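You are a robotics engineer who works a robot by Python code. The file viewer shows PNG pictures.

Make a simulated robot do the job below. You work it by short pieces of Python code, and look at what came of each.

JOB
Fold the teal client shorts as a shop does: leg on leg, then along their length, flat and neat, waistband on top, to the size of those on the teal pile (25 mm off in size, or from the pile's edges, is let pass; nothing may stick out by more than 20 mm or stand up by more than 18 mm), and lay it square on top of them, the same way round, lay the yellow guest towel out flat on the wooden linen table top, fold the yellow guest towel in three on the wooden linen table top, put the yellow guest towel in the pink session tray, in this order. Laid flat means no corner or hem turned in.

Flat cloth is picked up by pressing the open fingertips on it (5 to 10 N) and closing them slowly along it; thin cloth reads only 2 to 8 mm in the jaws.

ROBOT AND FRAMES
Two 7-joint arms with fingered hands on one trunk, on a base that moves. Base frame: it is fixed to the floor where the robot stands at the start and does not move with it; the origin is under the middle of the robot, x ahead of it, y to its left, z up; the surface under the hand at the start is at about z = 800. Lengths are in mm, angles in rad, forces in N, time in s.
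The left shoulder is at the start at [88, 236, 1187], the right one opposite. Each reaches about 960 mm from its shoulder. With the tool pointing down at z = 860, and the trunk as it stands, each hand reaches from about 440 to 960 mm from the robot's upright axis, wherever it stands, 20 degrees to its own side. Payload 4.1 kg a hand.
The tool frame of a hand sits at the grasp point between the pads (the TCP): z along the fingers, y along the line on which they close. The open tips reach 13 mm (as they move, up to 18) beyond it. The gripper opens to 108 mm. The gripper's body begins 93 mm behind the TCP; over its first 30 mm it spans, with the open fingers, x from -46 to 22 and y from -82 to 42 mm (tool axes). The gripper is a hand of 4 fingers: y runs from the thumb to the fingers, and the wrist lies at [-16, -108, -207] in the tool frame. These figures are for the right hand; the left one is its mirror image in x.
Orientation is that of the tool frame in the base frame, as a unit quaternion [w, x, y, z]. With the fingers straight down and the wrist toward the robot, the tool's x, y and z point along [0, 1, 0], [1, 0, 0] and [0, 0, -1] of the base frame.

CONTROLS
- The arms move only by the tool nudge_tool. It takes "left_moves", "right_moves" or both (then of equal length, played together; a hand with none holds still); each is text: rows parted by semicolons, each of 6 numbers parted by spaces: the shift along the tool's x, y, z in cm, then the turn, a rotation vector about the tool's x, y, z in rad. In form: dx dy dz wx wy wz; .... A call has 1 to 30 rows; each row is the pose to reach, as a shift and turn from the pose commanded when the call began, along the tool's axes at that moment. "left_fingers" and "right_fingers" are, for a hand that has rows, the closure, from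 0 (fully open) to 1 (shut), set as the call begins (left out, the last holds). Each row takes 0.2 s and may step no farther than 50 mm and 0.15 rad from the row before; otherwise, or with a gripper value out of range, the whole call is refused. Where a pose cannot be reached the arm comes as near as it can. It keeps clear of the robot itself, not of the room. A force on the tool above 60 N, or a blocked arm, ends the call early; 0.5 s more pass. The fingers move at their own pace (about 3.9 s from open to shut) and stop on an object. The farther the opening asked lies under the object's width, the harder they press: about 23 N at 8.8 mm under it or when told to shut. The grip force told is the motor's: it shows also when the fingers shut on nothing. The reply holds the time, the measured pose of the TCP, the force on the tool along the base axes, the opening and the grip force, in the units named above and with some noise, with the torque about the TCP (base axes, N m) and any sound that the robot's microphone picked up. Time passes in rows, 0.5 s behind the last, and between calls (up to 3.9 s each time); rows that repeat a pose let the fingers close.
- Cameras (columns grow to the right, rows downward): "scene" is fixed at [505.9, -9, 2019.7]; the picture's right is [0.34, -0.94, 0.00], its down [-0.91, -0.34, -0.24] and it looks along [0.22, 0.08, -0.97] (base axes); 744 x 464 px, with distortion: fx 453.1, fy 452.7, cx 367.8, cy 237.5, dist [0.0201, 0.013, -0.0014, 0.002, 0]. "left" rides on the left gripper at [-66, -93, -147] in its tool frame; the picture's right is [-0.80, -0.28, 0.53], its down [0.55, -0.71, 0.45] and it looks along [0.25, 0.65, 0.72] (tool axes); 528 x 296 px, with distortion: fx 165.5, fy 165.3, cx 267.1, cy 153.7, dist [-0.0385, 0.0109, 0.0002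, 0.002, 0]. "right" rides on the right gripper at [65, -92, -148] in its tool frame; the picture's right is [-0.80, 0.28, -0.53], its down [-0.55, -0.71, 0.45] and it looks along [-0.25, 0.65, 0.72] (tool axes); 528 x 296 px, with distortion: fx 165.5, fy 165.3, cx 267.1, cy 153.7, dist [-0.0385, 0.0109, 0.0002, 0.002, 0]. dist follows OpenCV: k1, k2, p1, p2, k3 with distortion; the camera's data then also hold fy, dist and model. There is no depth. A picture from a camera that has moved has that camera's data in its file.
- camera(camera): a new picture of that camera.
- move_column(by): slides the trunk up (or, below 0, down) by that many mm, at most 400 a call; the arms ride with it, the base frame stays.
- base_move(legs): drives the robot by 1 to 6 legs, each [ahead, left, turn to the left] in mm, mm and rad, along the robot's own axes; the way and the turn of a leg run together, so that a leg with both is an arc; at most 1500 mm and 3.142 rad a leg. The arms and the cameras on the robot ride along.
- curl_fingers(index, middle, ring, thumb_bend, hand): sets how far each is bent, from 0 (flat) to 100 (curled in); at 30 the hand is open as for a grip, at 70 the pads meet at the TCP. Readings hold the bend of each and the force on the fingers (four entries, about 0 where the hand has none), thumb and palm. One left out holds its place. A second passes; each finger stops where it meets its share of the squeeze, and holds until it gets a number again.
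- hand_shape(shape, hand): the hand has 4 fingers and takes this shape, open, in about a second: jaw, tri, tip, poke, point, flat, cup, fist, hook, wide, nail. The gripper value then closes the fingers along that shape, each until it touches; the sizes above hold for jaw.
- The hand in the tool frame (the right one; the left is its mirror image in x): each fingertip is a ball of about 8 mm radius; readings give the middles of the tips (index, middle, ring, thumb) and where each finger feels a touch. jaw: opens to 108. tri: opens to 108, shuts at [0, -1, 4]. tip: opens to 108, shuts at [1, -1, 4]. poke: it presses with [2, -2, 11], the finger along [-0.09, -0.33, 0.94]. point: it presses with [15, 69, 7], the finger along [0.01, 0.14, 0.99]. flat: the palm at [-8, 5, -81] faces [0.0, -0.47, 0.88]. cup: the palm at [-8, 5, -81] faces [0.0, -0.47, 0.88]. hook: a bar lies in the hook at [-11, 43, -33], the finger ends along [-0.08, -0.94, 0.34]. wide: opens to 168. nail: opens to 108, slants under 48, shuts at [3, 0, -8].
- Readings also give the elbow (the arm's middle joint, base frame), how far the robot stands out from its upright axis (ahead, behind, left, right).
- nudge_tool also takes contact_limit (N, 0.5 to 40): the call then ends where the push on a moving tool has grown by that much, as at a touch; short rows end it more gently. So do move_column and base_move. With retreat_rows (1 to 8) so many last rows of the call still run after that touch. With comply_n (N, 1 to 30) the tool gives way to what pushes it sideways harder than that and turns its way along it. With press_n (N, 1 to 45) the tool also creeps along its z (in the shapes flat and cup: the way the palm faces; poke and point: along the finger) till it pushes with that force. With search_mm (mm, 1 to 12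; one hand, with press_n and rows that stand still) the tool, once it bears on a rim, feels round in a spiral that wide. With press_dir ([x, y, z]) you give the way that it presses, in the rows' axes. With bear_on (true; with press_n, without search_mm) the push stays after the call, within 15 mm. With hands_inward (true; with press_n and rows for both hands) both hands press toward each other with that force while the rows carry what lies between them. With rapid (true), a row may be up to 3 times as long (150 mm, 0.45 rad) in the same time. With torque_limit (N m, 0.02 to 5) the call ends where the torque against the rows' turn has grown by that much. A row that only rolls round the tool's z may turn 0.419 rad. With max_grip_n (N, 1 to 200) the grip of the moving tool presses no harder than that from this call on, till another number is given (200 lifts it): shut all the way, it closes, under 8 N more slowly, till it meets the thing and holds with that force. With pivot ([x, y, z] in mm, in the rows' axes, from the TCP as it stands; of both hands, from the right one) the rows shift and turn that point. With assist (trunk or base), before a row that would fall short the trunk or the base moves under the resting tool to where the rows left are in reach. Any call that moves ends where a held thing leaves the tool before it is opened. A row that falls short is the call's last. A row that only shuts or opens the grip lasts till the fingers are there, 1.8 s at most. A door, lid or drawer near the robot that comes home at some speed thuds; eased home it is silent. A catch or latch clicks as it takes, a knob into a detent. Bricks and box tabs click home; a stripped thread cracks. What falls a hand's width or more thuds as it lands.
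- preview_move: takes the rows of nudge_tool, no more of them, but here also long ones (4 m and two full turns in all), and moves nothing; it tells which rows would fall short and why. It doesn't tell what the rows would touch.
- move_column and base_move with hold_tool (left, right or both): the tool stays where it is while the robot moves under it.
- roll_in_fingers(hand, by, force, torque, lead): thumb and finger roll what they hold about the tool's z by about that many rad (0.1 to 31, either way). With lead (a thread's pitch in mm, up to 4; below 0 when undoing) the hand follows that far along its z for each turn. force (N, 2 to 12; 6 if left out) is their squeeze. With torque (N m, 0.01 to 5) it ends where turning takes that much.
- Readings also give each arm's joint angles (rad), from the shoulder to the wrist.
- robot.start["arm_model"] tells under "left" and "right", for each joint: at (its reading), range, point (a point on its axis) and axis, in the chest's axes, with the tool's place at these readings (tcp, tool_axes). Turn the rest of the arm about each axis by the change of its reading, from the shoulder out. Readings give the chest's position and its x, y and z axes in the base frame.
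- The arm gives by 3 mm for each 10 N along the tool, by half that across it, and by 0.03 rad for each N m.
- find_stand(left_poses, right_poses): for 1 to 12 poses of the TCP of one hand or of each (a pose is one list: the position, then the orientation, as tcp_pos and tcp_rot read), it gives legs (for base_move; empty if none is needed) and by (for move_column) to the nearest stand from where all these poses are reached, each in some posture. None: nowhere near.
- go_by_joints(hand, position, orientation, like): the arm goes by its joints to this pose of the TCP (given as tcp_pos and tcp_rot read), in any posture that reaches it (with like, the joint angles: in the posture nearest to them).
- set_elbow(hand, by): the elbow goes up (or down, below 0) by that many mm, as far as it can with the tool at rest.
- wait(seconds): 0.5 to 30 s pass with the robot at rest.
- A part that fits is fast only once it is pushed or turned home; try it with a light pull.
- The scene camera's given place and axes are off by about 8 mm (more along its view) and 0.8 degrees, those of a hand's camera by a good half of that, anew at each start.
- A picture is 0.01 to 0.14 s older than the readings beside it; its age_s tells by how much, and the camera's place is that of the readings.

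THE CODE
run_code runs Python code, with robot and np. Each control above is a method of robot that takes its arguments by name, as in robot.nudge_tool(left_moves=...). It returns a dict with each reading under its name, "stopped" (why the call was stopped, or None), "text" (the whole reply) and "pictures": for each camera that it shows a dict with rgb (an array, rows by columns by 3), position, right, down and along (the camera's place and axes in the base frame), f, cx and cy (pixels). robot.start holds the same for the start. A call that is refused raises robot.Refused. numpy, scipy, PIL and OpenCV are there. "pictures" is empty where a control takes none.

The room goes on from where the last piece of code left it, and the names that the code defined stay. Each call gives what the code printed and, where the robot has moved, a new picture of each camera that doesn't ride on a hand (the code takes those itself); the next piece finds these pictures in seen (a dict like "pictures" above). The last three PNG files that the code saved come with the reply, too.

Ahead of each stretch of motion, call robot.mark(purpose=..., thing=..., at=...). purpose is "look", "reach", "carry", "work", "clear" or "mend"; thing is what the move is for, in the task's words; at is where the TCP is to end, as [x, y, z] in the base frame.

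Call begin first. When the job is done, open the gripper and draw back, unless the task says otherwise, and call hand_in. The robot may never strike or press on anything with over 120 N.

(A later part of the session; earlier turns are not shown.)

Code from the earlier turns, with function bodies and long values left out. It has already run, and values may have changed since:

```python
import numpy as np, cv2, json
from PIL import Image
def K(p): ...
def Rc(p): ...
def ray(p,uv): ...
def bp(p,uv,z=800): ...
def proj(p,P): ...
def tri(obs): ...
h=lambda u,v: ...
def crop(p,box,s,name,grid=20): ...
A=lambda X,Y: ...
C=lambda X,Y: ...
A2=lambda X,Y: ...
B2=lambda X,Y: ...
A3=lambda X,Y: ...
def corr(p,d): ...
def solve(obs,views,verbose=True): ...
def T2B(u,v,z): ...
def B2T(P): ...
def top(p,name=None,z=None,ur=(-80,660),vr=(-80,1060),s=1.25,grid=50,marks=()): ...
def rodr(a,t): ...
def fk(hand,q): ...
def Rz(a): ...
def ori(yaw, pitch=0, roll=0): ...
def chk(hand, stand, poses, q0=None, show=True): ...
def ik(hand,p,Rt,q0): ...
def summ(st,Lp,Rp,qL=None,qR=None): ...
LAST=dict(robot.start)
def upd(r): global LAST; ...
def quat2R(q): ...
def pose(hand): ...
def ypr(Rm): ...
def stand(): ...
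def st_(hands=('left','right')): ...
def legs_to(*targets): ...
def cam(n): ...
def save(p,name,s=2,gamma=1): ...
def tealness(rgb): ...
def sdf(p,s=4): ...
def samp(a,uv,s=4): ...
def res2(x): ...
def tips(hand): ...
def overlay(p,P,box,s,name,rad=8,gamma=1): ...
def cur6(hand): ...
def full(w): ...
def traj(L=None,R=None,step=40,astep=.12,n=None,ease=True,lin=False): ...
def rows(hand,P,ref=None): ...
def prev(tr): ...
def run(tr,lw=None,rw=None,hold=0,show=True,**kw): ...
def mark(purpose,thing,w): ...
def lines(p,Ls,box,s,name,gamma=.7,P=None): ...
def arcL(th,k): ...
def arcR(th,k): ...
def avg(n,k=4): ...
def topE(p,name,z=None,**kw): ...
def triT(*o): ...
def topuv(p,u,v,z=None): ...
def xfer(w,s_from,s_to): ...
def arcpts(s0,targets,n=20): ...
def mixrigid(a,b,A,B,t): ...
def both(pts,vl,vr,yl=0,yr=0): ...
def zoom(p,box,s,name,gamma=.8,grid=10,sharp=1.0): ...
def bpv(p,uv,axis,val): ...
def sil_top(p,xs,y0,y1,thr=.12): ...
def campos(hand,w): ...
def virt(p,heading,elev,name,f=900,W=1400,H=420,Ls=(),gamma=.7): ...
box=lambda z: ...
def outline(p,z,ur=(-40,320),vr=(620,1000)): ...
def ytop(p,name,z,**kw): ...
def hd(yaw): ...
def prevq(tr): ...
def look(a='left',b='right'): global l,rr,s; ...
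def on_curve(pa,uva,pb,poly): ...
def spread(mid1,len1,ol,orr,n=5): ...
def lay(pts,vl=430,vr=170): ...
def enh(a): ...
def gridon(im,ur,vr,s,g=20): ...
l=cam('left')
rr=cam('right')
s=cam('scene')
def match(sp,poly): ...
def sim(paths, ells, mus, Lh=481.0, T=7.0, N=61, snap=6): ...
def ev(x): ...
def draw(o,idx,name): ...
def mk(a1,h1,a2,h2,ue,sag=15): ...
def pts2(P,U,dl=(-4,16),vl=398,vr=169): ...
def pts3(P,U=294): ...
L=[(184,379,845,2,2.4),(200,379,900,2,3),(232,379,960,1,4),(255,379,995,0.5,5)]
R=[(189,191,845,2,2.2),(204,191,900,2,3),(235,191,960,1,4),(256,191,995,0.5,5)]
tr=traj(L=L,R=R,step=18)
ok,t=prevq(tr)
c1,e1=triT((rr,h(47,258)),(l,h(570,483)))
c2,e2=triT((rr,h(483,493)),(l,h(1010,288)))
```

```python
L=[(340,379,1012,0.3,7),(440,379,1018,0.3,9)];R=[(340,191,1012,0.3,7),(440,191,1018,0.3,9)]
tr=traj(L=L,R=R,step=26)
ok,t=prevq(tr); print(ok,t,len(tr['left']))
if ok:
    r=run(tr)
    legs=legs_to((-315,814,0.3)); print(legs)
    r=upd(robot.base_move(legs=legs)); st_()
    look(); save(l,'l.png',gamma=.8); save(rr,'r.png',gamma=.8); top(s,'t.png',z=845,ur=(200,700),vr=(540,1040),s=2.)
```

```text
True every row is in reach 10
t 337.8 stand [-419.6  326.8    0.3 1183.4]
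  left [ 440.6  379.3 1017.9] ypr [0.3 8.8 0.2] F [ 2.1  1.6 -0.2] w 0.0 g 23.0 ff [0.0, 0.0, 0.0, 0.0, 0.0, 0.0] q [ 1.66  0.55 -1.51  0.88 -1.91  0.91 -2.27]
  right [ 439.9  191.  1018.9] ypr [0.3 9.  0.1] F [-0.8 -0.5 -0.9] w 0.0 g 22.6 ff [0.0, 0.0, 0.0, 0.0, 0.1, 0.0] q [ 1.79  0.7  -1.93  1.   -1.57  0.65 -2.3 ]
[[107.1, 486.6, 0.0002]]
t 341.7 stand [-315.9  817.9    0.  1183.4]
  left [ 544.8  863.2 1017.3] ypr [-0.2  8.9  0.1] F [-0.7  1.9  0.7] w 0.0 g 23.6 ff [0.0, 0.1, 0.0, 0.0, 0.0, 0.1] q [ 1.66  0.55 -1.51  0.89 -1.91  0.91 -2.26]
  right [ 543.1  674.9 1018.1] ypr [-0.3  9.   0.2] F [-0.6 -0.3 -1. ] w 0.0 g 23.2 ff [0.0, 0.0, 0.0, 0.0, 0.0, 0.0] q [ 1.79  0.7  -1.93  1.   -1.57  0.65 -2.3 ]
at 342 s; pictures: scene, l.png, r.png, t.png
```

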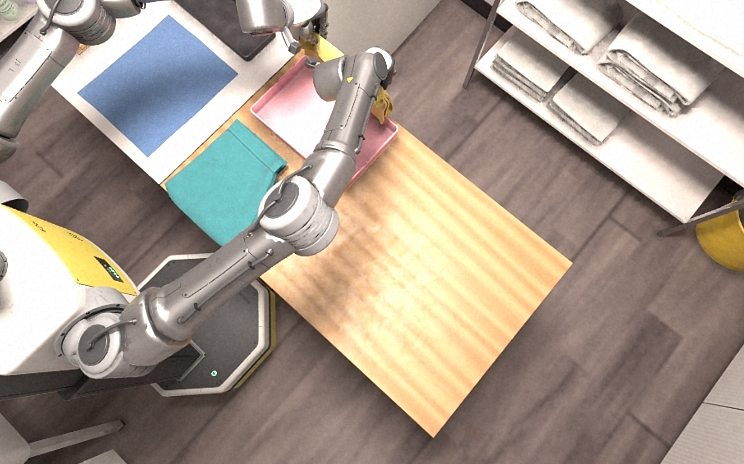

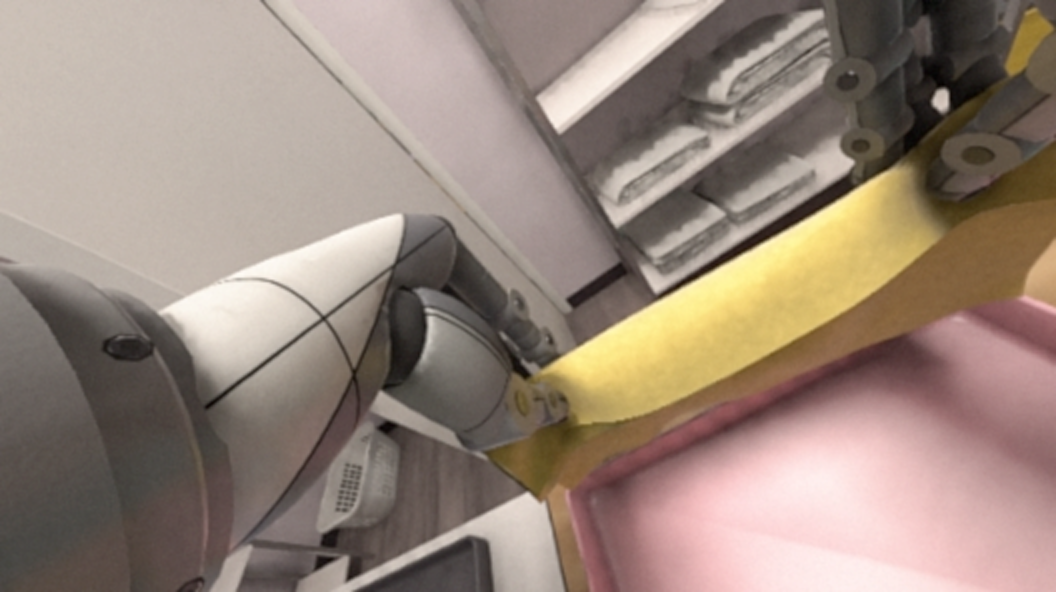

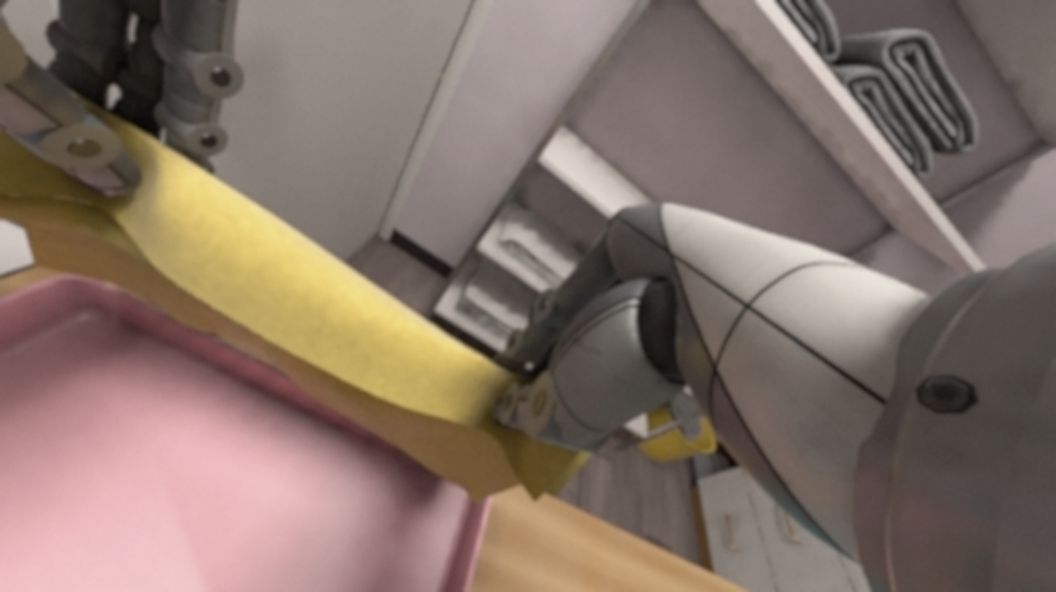

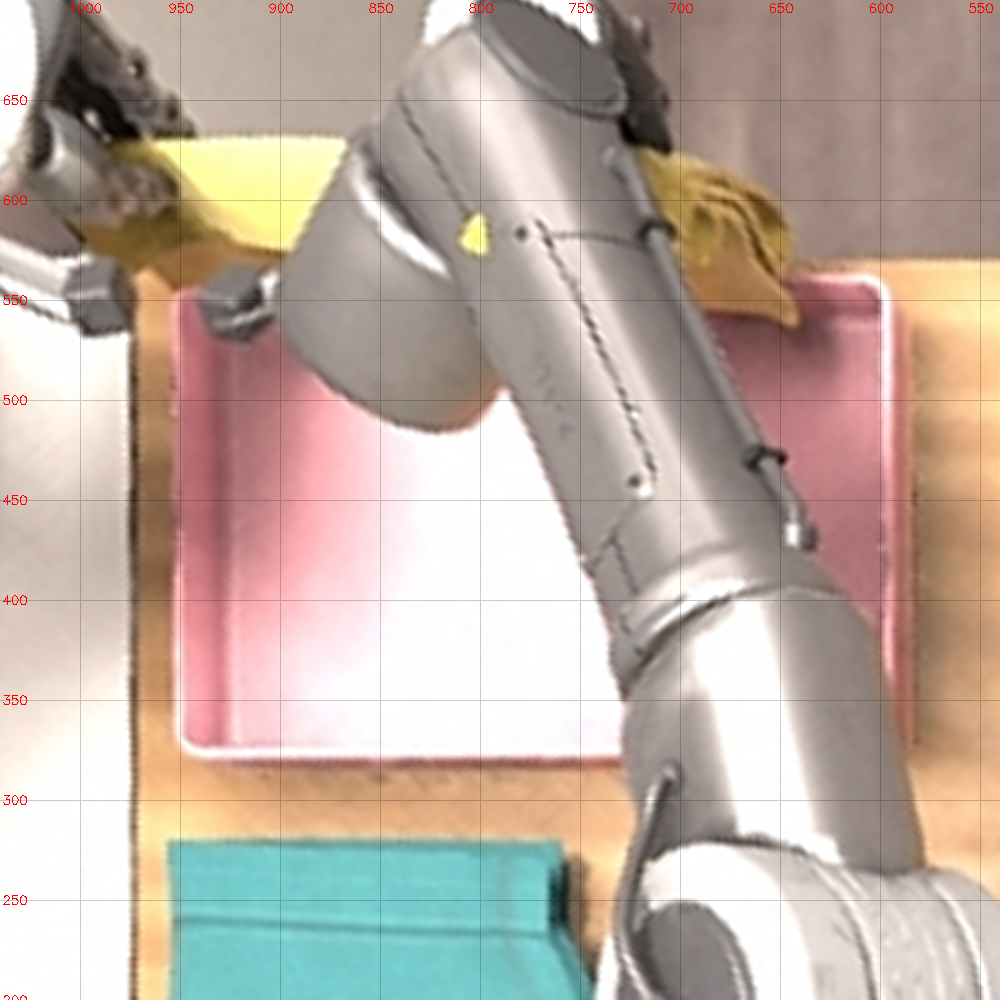

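```python
zoom(s,(362,75,412,135),16,'zs.png',gamma=.9,sharp=1.2)
print('B right',triT((rr,h(478,499)),(l,h(1020,294)),(s,(383.5,125.5))))
print('B left',triT((rr,h(35,265)),(l,h(572,487))))
print('near fold R',triT((rr,h(536,499)),(s,(375.5,103))))
for q in [(390,113),(391,105),(388,97)]: print(q,bpv(s,[q],1,622)[0].round(0))
a=top(l,None,z=845,ur=(380,620),vr=(560,1000),s=2.4,grid=0); b=top(rr,None,z=845,ur=(380,620),vr=(560,1000),s=2.4,grid=0)
Image.fromarray(np.vstack([gridon(x,(380,620),(560,1000),2.4) for x in (a,b)])).save('t.png')
```

```text
B right (array([522.9, 622.4, 882.9]), [[0.4, 1.1], [-2.1, 0.2], [0.0, -0.2]])
B left (array([522.4, 908. , 922.5]), [[0.6, -0.5], [0.2, 0.4]])
near fold R (array([501.4, 640.4, 998.5]), [[2.2, -5.5], [-1.4, 1.8]])
(390, 113) [546. 622. 918.]
(391, 105) [547. 622. 959.]
(388, 97) [ 531.  622. 1018.]
at 342 s; pictures: zs.png, t.png
```

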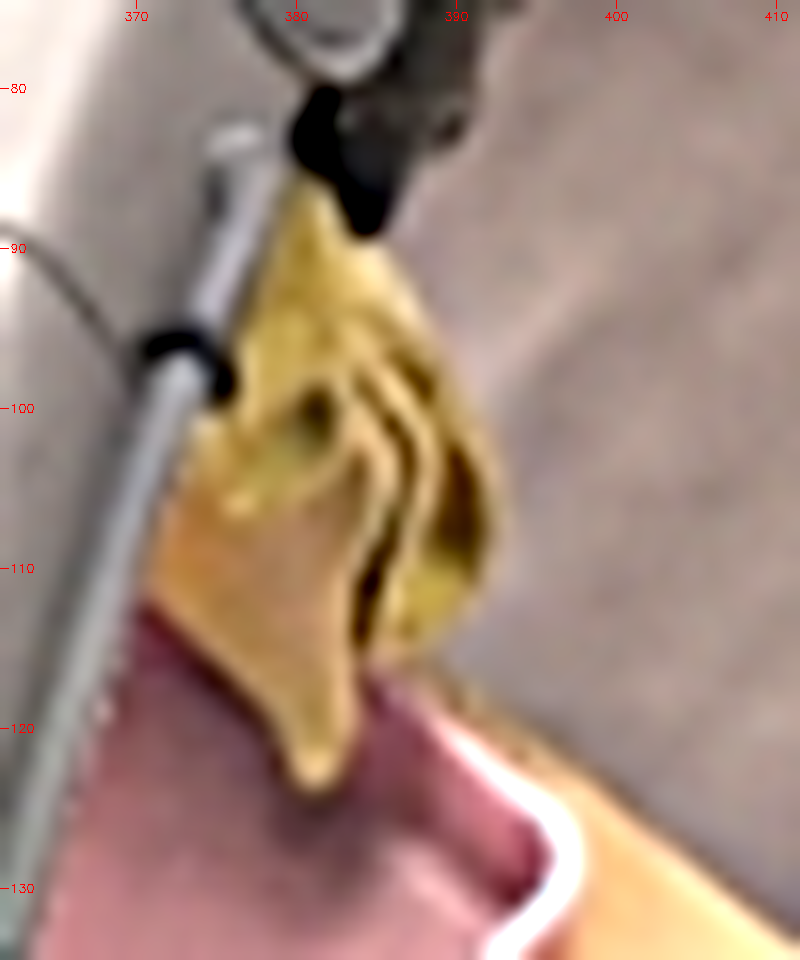

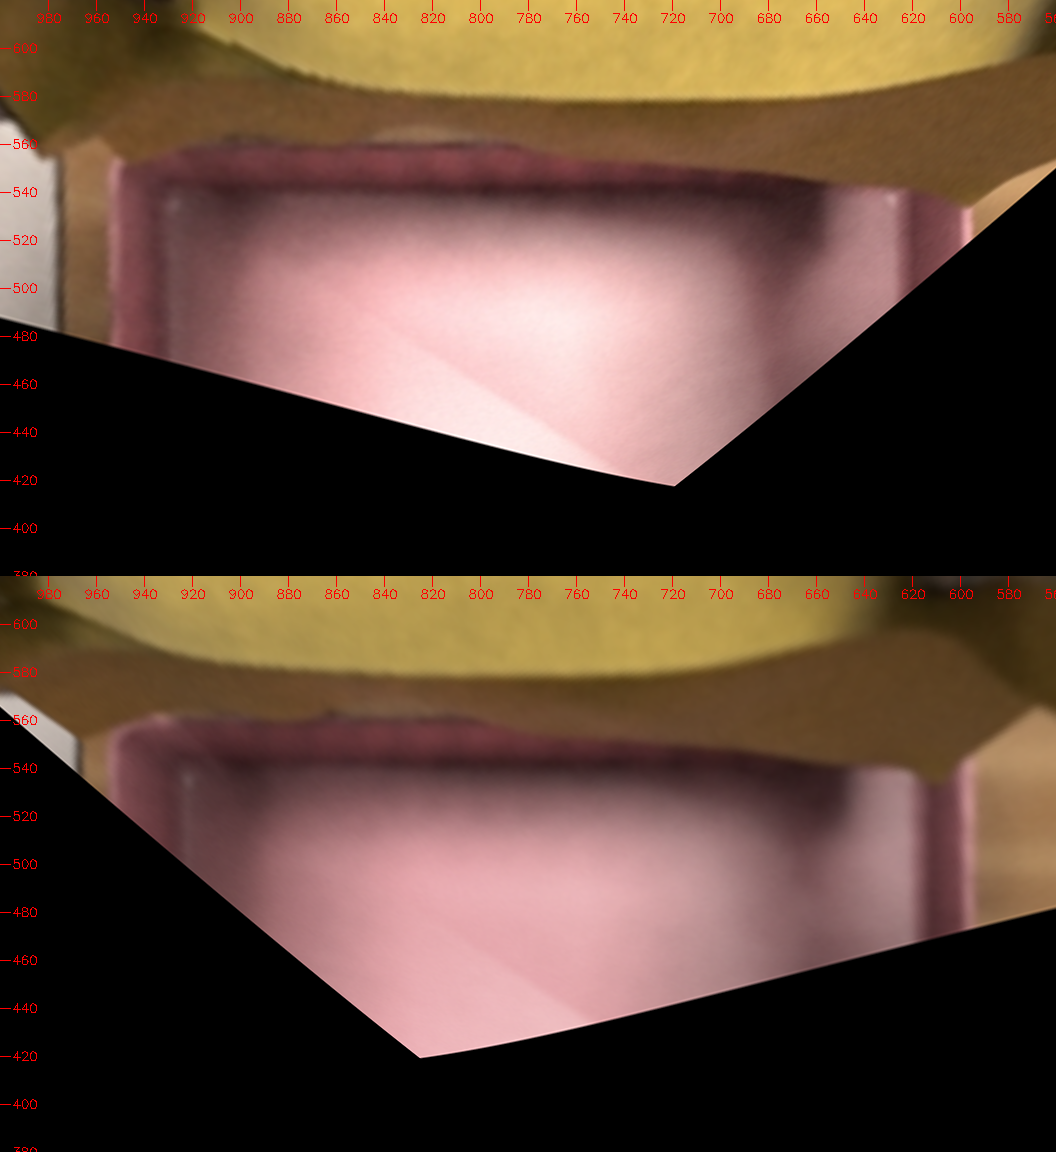

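```python
pts=[(544,962,9),(535,938,9),(508,918,8),(470,890,6),(424,853,4),(392,835,3),(384,831,2.8)]
L=[(u+1,866,z,0,p) for u,z,p in pts];R=[(u,678,z,0,p) for u,z,p in pts]
tr=traj(L=L,R=R,step=17)
ok,t=prevq(tr); print(ok,t,len(tr['left']))
if ok:
    r=run(tr); print(B2T(tips('left')).round(1),B2T(tips('right')).round(1))
    look(); save(l,'l.png',gamma=.8); save(rr,'r.png',gamma=.8); top(s,'t.png',z=815,ur=(250,620),vr=(540,1040),s=2.2,grid=20)
```

```text
True every row is in reach 20
t 346.9 stand [-315.9  817.9    0.  1184.2]
  left [384.8 865.9 833.2] ypr [ 0.1  2.7 -0.1] F [ 3.6 -0.8  4.7] w 0.0 g 23.3 ff [0.1, 0.0, 0.1, 0.0, 0.0, 0.0] q [ 1.5   0.63 -1.66  1.46 -2.26  0.98 -1.65]
  right [383.7 678.  831.7] ypr [ 0.2  3.1 -0.1] F [0.8 0.6 1.8] w 0.0 g 23.1 ff [0.0, 0.0, 0.0, 0.0, 0.0, 0.1] q [ 1.7   0.72 -2.06  1.54 -2.22  0.7  -1.46]
[[387.7 858.3 828.7]
 [389.9 880.3 827.4]
 [384.  893.5 833.1]
 [366.6 867.  828.1]] [[385.3 687.5 828.1]
 [387.6 666.6 826.4]
 [385.7 649.8 831.2]
 [365.3 676.9 827.5]]
at 347 s; pictures: scene, l.png, r.png, t.png
```

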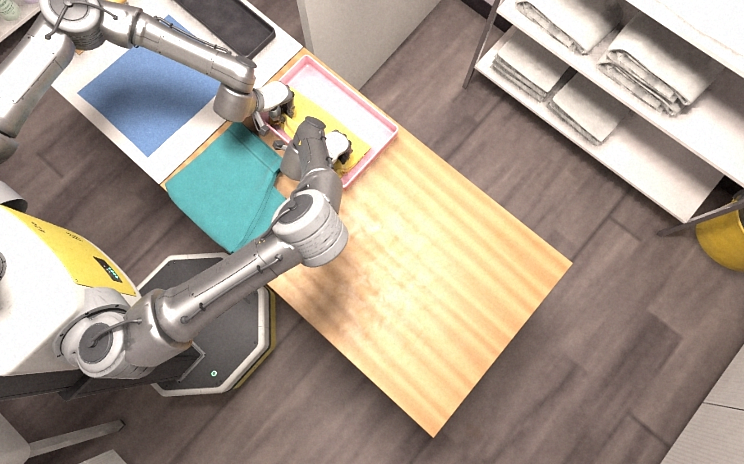

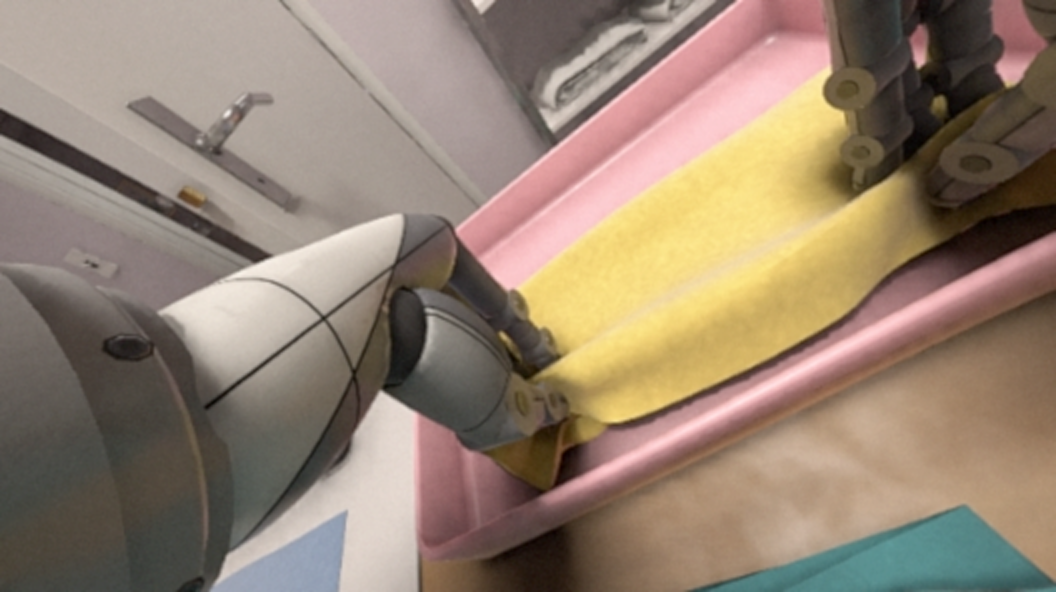

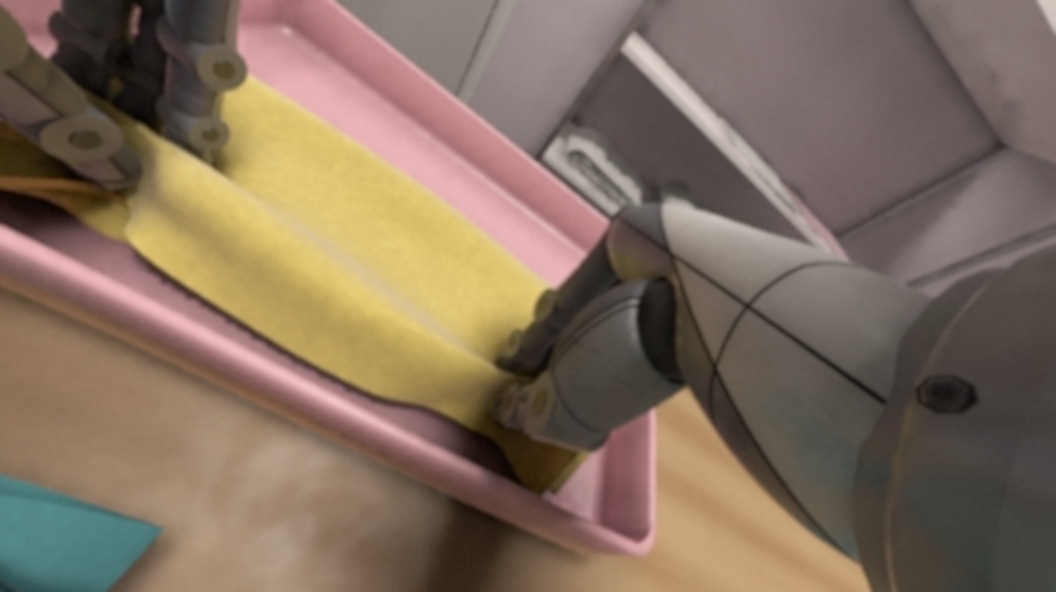

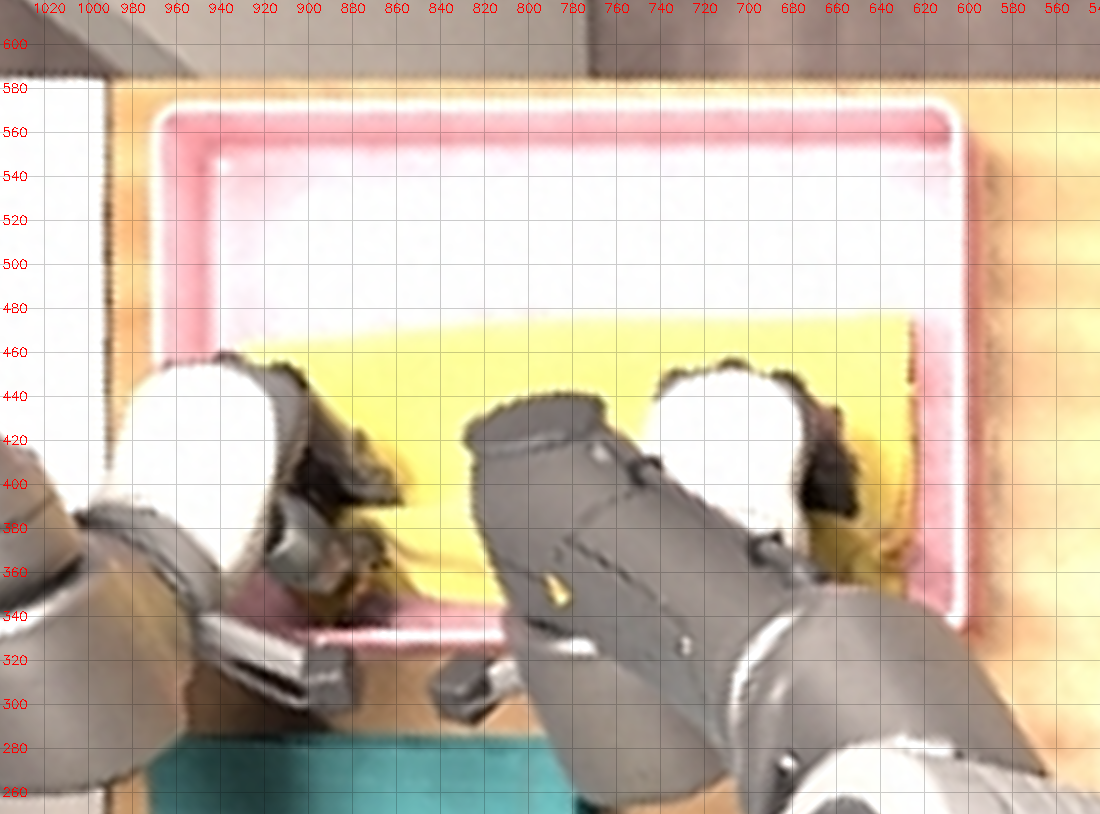

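```python
zoom(s,(325,125,385,190),16,'zs.png',gamma=1.3,sharp=1.5); zoom(rr,(200,170,340,290),8,'zr.png',gamma=.6,sharp=1.5); zoom(l,(190,170,340,290),7,'zl.png',gamma=.6,sharp=1.5)
print('floor corner far-left',triT((rr,h(286,31)),(s,(308.5,66))))
print('floor corner far-right',bpv(l,[h(768,40)],2,805).round(0),bpv(l,[h(768,40)],2,812).round(0), bpv(rr,[h(286,31)],2,805).round(0),bpv(rr,[h(286,31)],2,812).round(0))
r=upd(robot.wait(seconds=0.5)) if False else None
print(LAST.get('left_contact_force'),LAST.get('right_contact_force'))
```

```text
floor corner far-left (array([547.6, 938.2, 810.9]), [[1.2, 0.9], [-0.5, -0.2]])
floor corner far-right [[559. 605. 805.]] [[548. 613. 812.]] [[557. 947. 805.]] [[546. 939. 812.]]
[3.1, -2.0, 4.7] [1.0, 0.3, 1.8]
at 347 s; pictures: zs.png, zr.png, zl.png
```

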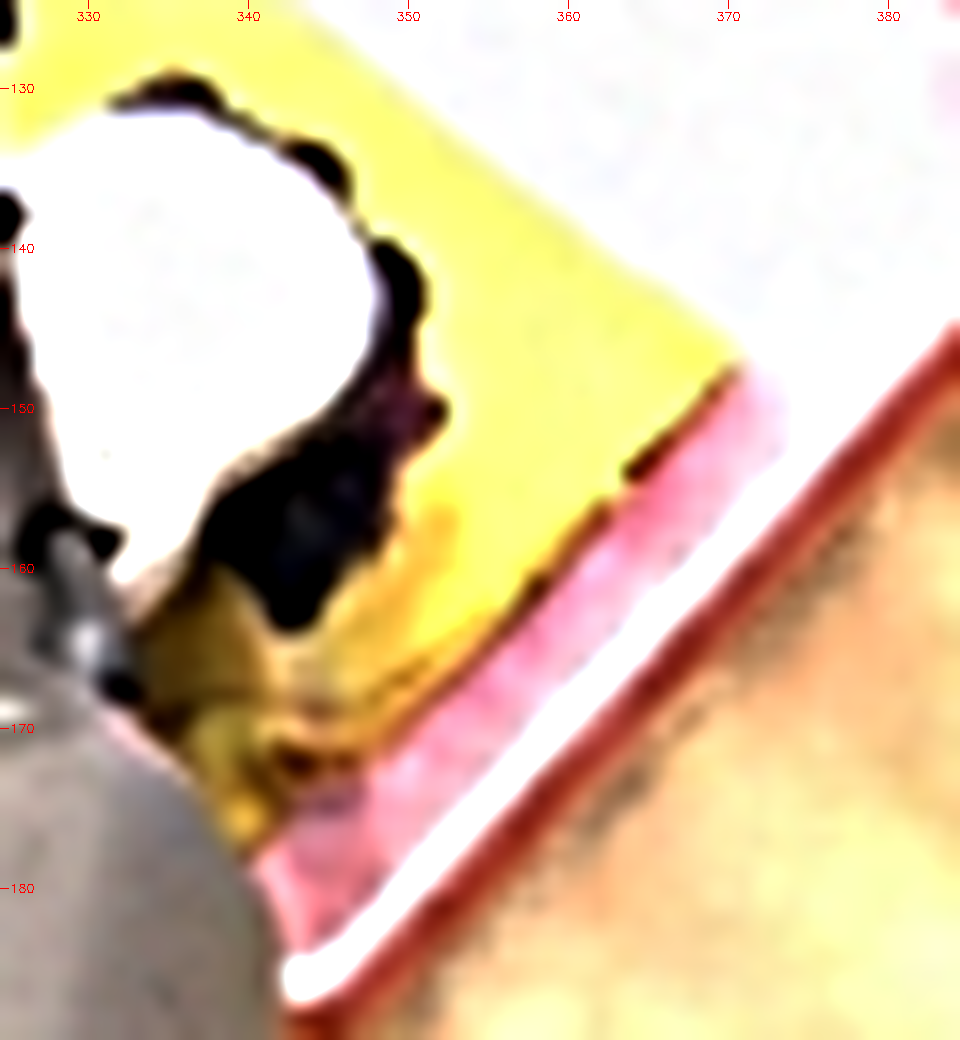

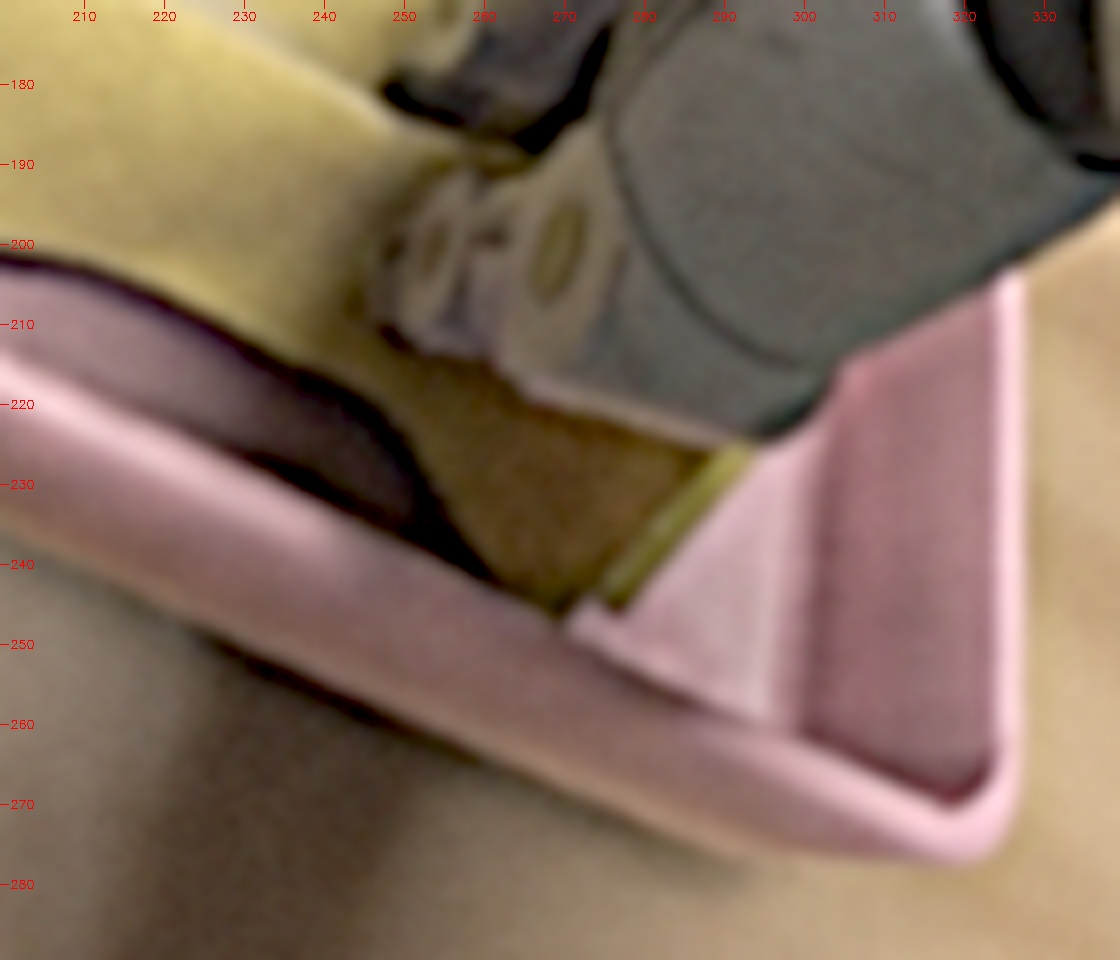

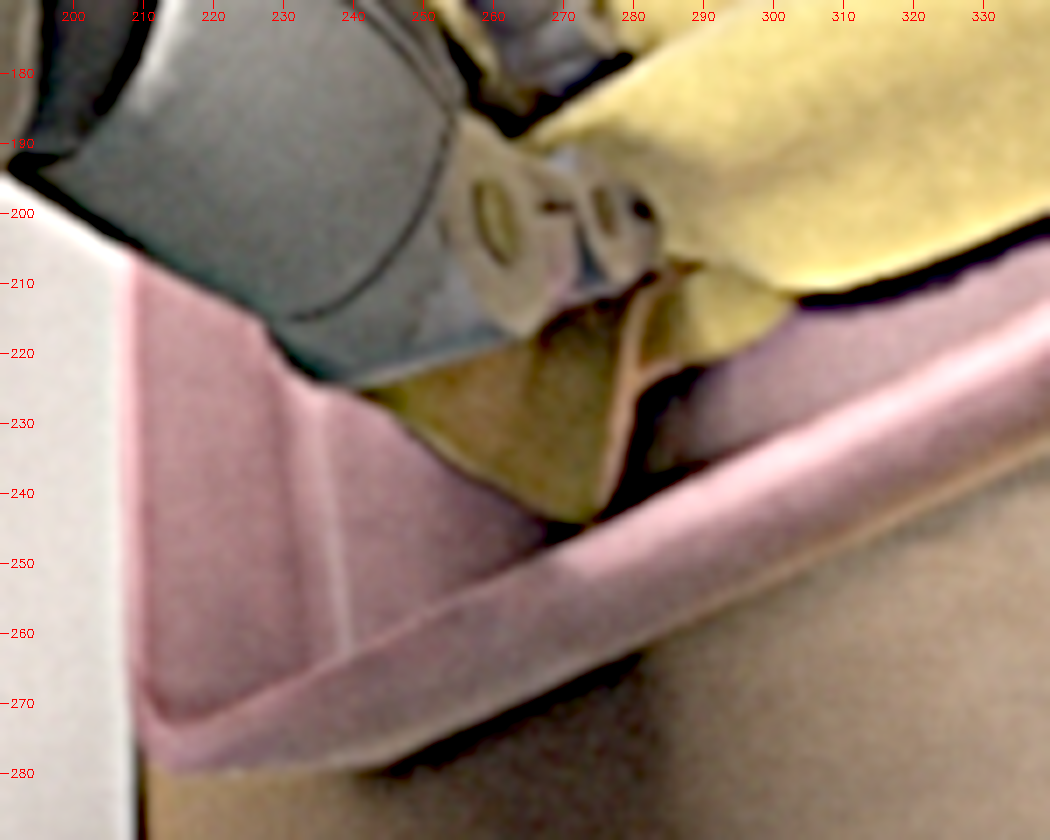

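```python
up=[(398,856,3),(440,915,6),(500,968,11),(565,988,16),(598,970,18)]
dn=[(597,944,18),(562,938,15),(526,926,11),(490,901,8),(440,866,5),(394,839,3),(384,834,2.8)]
f=lambda P,dz=0:([(u+1,866,z+dz,0,p) for u,z,p in P],[(u,678,z,0,p) for u,z,p in P])
L,R=f(up+dn); print(prevq(traj(L=L,R=R,step=24)))
L,R=f(up); tr=traj(L=L,R=R,step=22); ok,t=prevq(tr); print(ok,t,len(tr['left']))
if ok:
    mark('mend','yellow guest towel',R[-1])
    r=run(tr); print(LAST['left_fingertips'],LAST['right_fingertips'])
    look(); save(l,'l.png',gamma=.7); save(rr,'r.png',gamma=.7); zoom(s,(365,60,425,135),13,'zs.png',gamma=.9,sharp=1.2)
```

```text
(True, 'every row is in reach')
True every row is in reach 17
t 351.6 stand [-315.9  817.9    0.  1183.1]
  left [598.7 866.2 968.3] ypr [-0.1 17.8 -0.1] F [ 1.1 -1.2 -1. ] w 0.0 g 23.2 ff [0.0, 0.1, 0.0, 0.0, 0.0, 0.0] q [ 1.58  0.44 -1.54  0.7  -2.07  0.7  -2.2 ]
  right [599.2 676.9 967.9] ypr [-0.  17.1  0.3] F [-1.1  1.  -1. ] w 0.0 g 22.5 ff [0.0, 0.1, 0.0, 0.0, 0.0, 0.0] q [ 1.68  0.57 -1.94  0.78 -1.7   0.48 -2.23]
[[-8.8, 4.3, 5.4], [14.7, 6.7, 5.5], [27.9, 2.1, -0.1], [0.2, -17.1, 3.8]] [[9.5, 1.5, 3.7], [-11.4, 3.6, 5.5], [-28.2, 1.9, 0.7], [-1.4, -18.3, 4.1]]
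at 352 s; pictures: scene, l.png, r.png, zs.png
```

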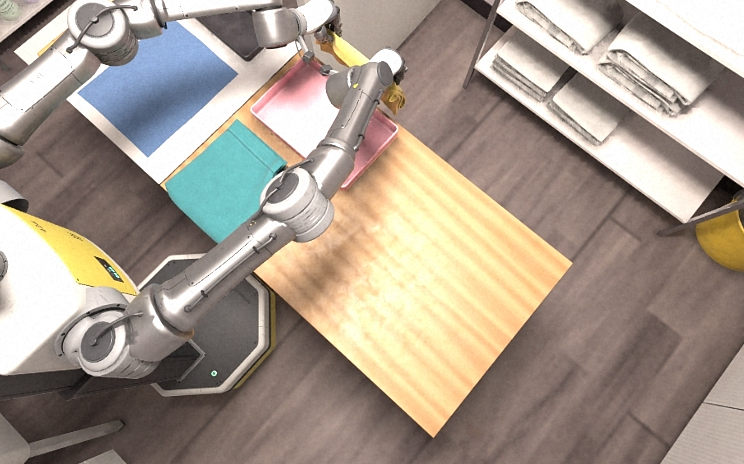

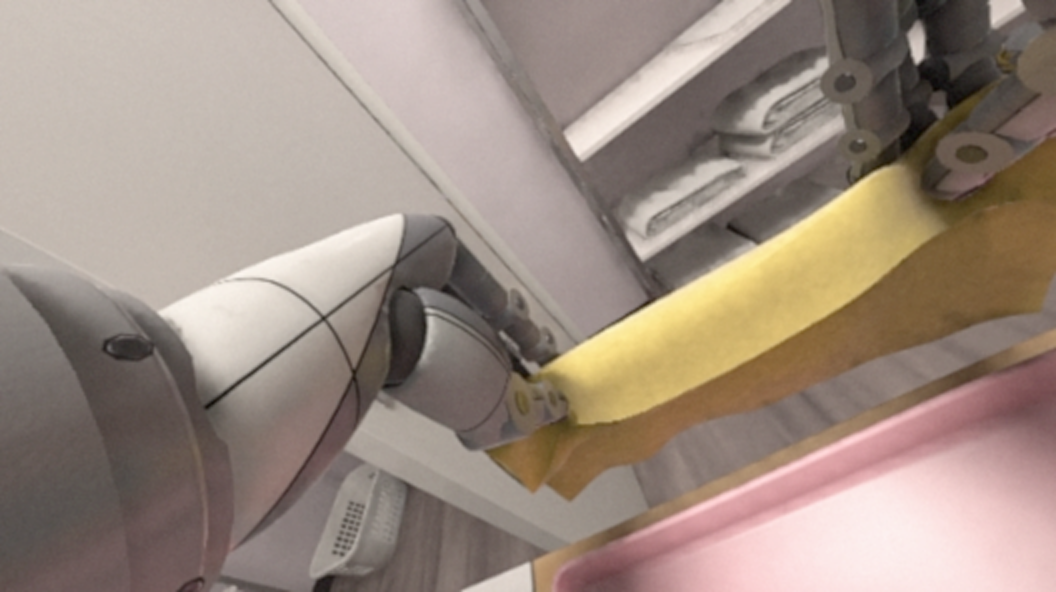

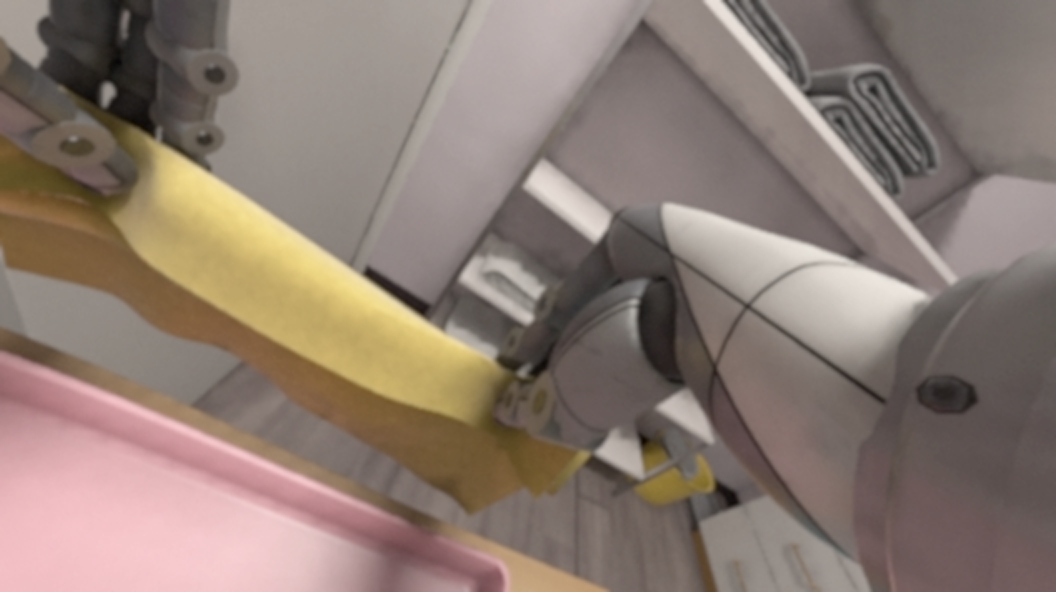

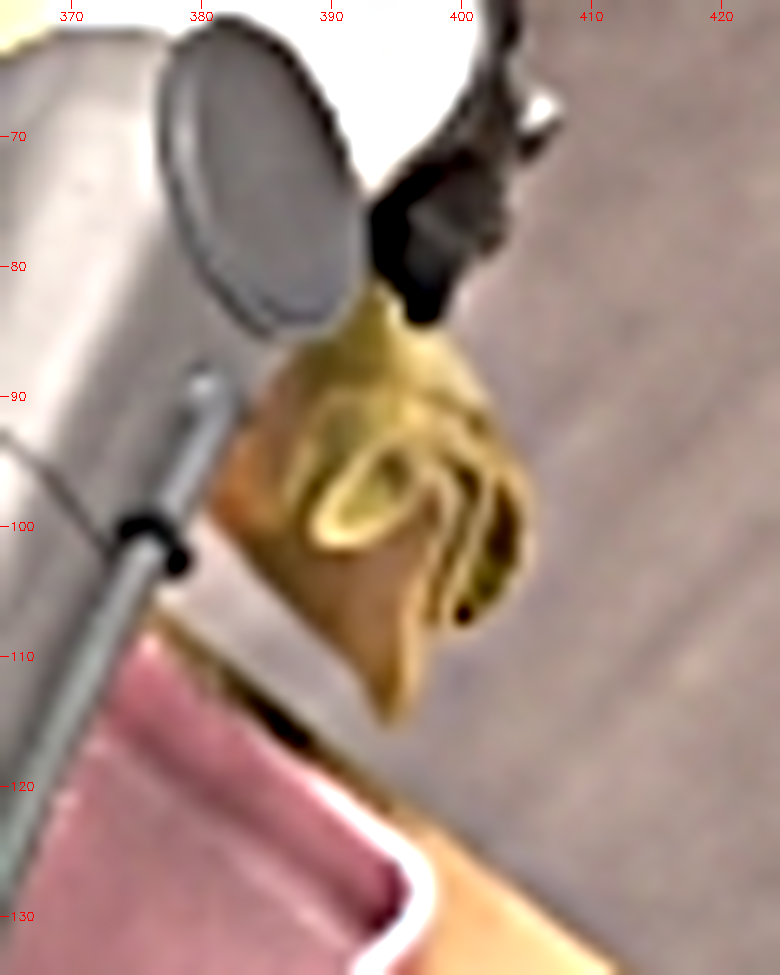

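```python
print('B right',triT((rr,h(473,515)),(l,h(1047,312)),(s,(394.5,115.3))))
print('B left',triT((rr,h(5,268)),(l,h(572,502))))
print('f2 right',bpv(s,[(400,108)],1,624)[0].round(0))
print('mid edge',triT((rr,h(225,349)),(l,h(742,413))), triT((rr,h(120,297)),(l,h(650,460))))
```

```text
B right (array([582.2, 631.8, 840.3]), [[-1.0, 0.3], [-1.8, -2.3], [-0.3, 0.5]])
B left (array([584. , 914.3, 868.2]), [[-0.8, 0.5], [-0.2, -0.4]])
f2 right [594. 624. 878.]
mid edge (array([549.9, 792.5, 940.8]), [[-3.7, 3.6], [-2.5, -3.7]]) (array([557.4, 838.5, 927. ]), [[-4.9, 3.4], [-1.8, -3.7]])
at 352 s; pictures: none, as the robot has not moved
```

```python
dn=[(596,936,17,-7),(562,931,15,-6),(524,920,11,-4),(488,897,8,-2),(440,865,5,0),(395,839,3,0),(385,834,2.8,0)]
L=[(u+3,866,z+dz,0,p) for u,z,p,dz in dn];R=[(u,678,z,0,p) for u,z,p,dz in dn]
tr=traj(L=L,R=R,step=16)
ok,t=prevq(tr); print(ok,t,len(tr['left']))
if ok:
    mark('carry','yellow guest towel',R[-1])
    r=run(tr); print(B2T(tips('left')).round(1),B2T(tips('right')).round(1))
    look(); save(l,'l.png',gamma=.8); zoom(s,(325,115,400,190),13,'zs.png',gamma=1.3,sharp=1.5); top(s,'t.png',z=818,ur=(250,620),vr=(540,1040),s=2.2,grid=20)
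```

```text
True every row is in reach 22
t 356.8 stand [-315.9  817.9    0.  1183.3]
  left [387.8 866.  835.1] ypr [0.2 2.9 0.2] F [ 3.  -0.4  4.8] w 0.0 g 23.3 ff [0.0, 0.0, 0.0, 0.0, 0.0, 0.1] q [ 1.51  0.62 -1.67  1.46 -2.25  0.98 -1.65]
  right [384.8 678.2 833.4] ypr [-0.1  3.6 -0.3] F [ 1.1 -0.3  1.1] w 0.0 g 23.1 ff [0.0, 0.0, 0.0, 0.0, 0.0, 0.0] q [ 1.72  0.71 -2.08  1.55 -2.22  0.69 -1.43]
[[389.9 856.6 830.4]
 [393.1 880.1 829.3]
 [387.  893.8 835.5]
 [369.8 867.2 830.5]] [[386.  686.8 829.8]
 [388.8 666.8 828.2]
 [386.7 650.  832.9]
 [366.5 676.5 828.7]]
at 357 s; pictures: scene, l.png, zs.png, t.png
```

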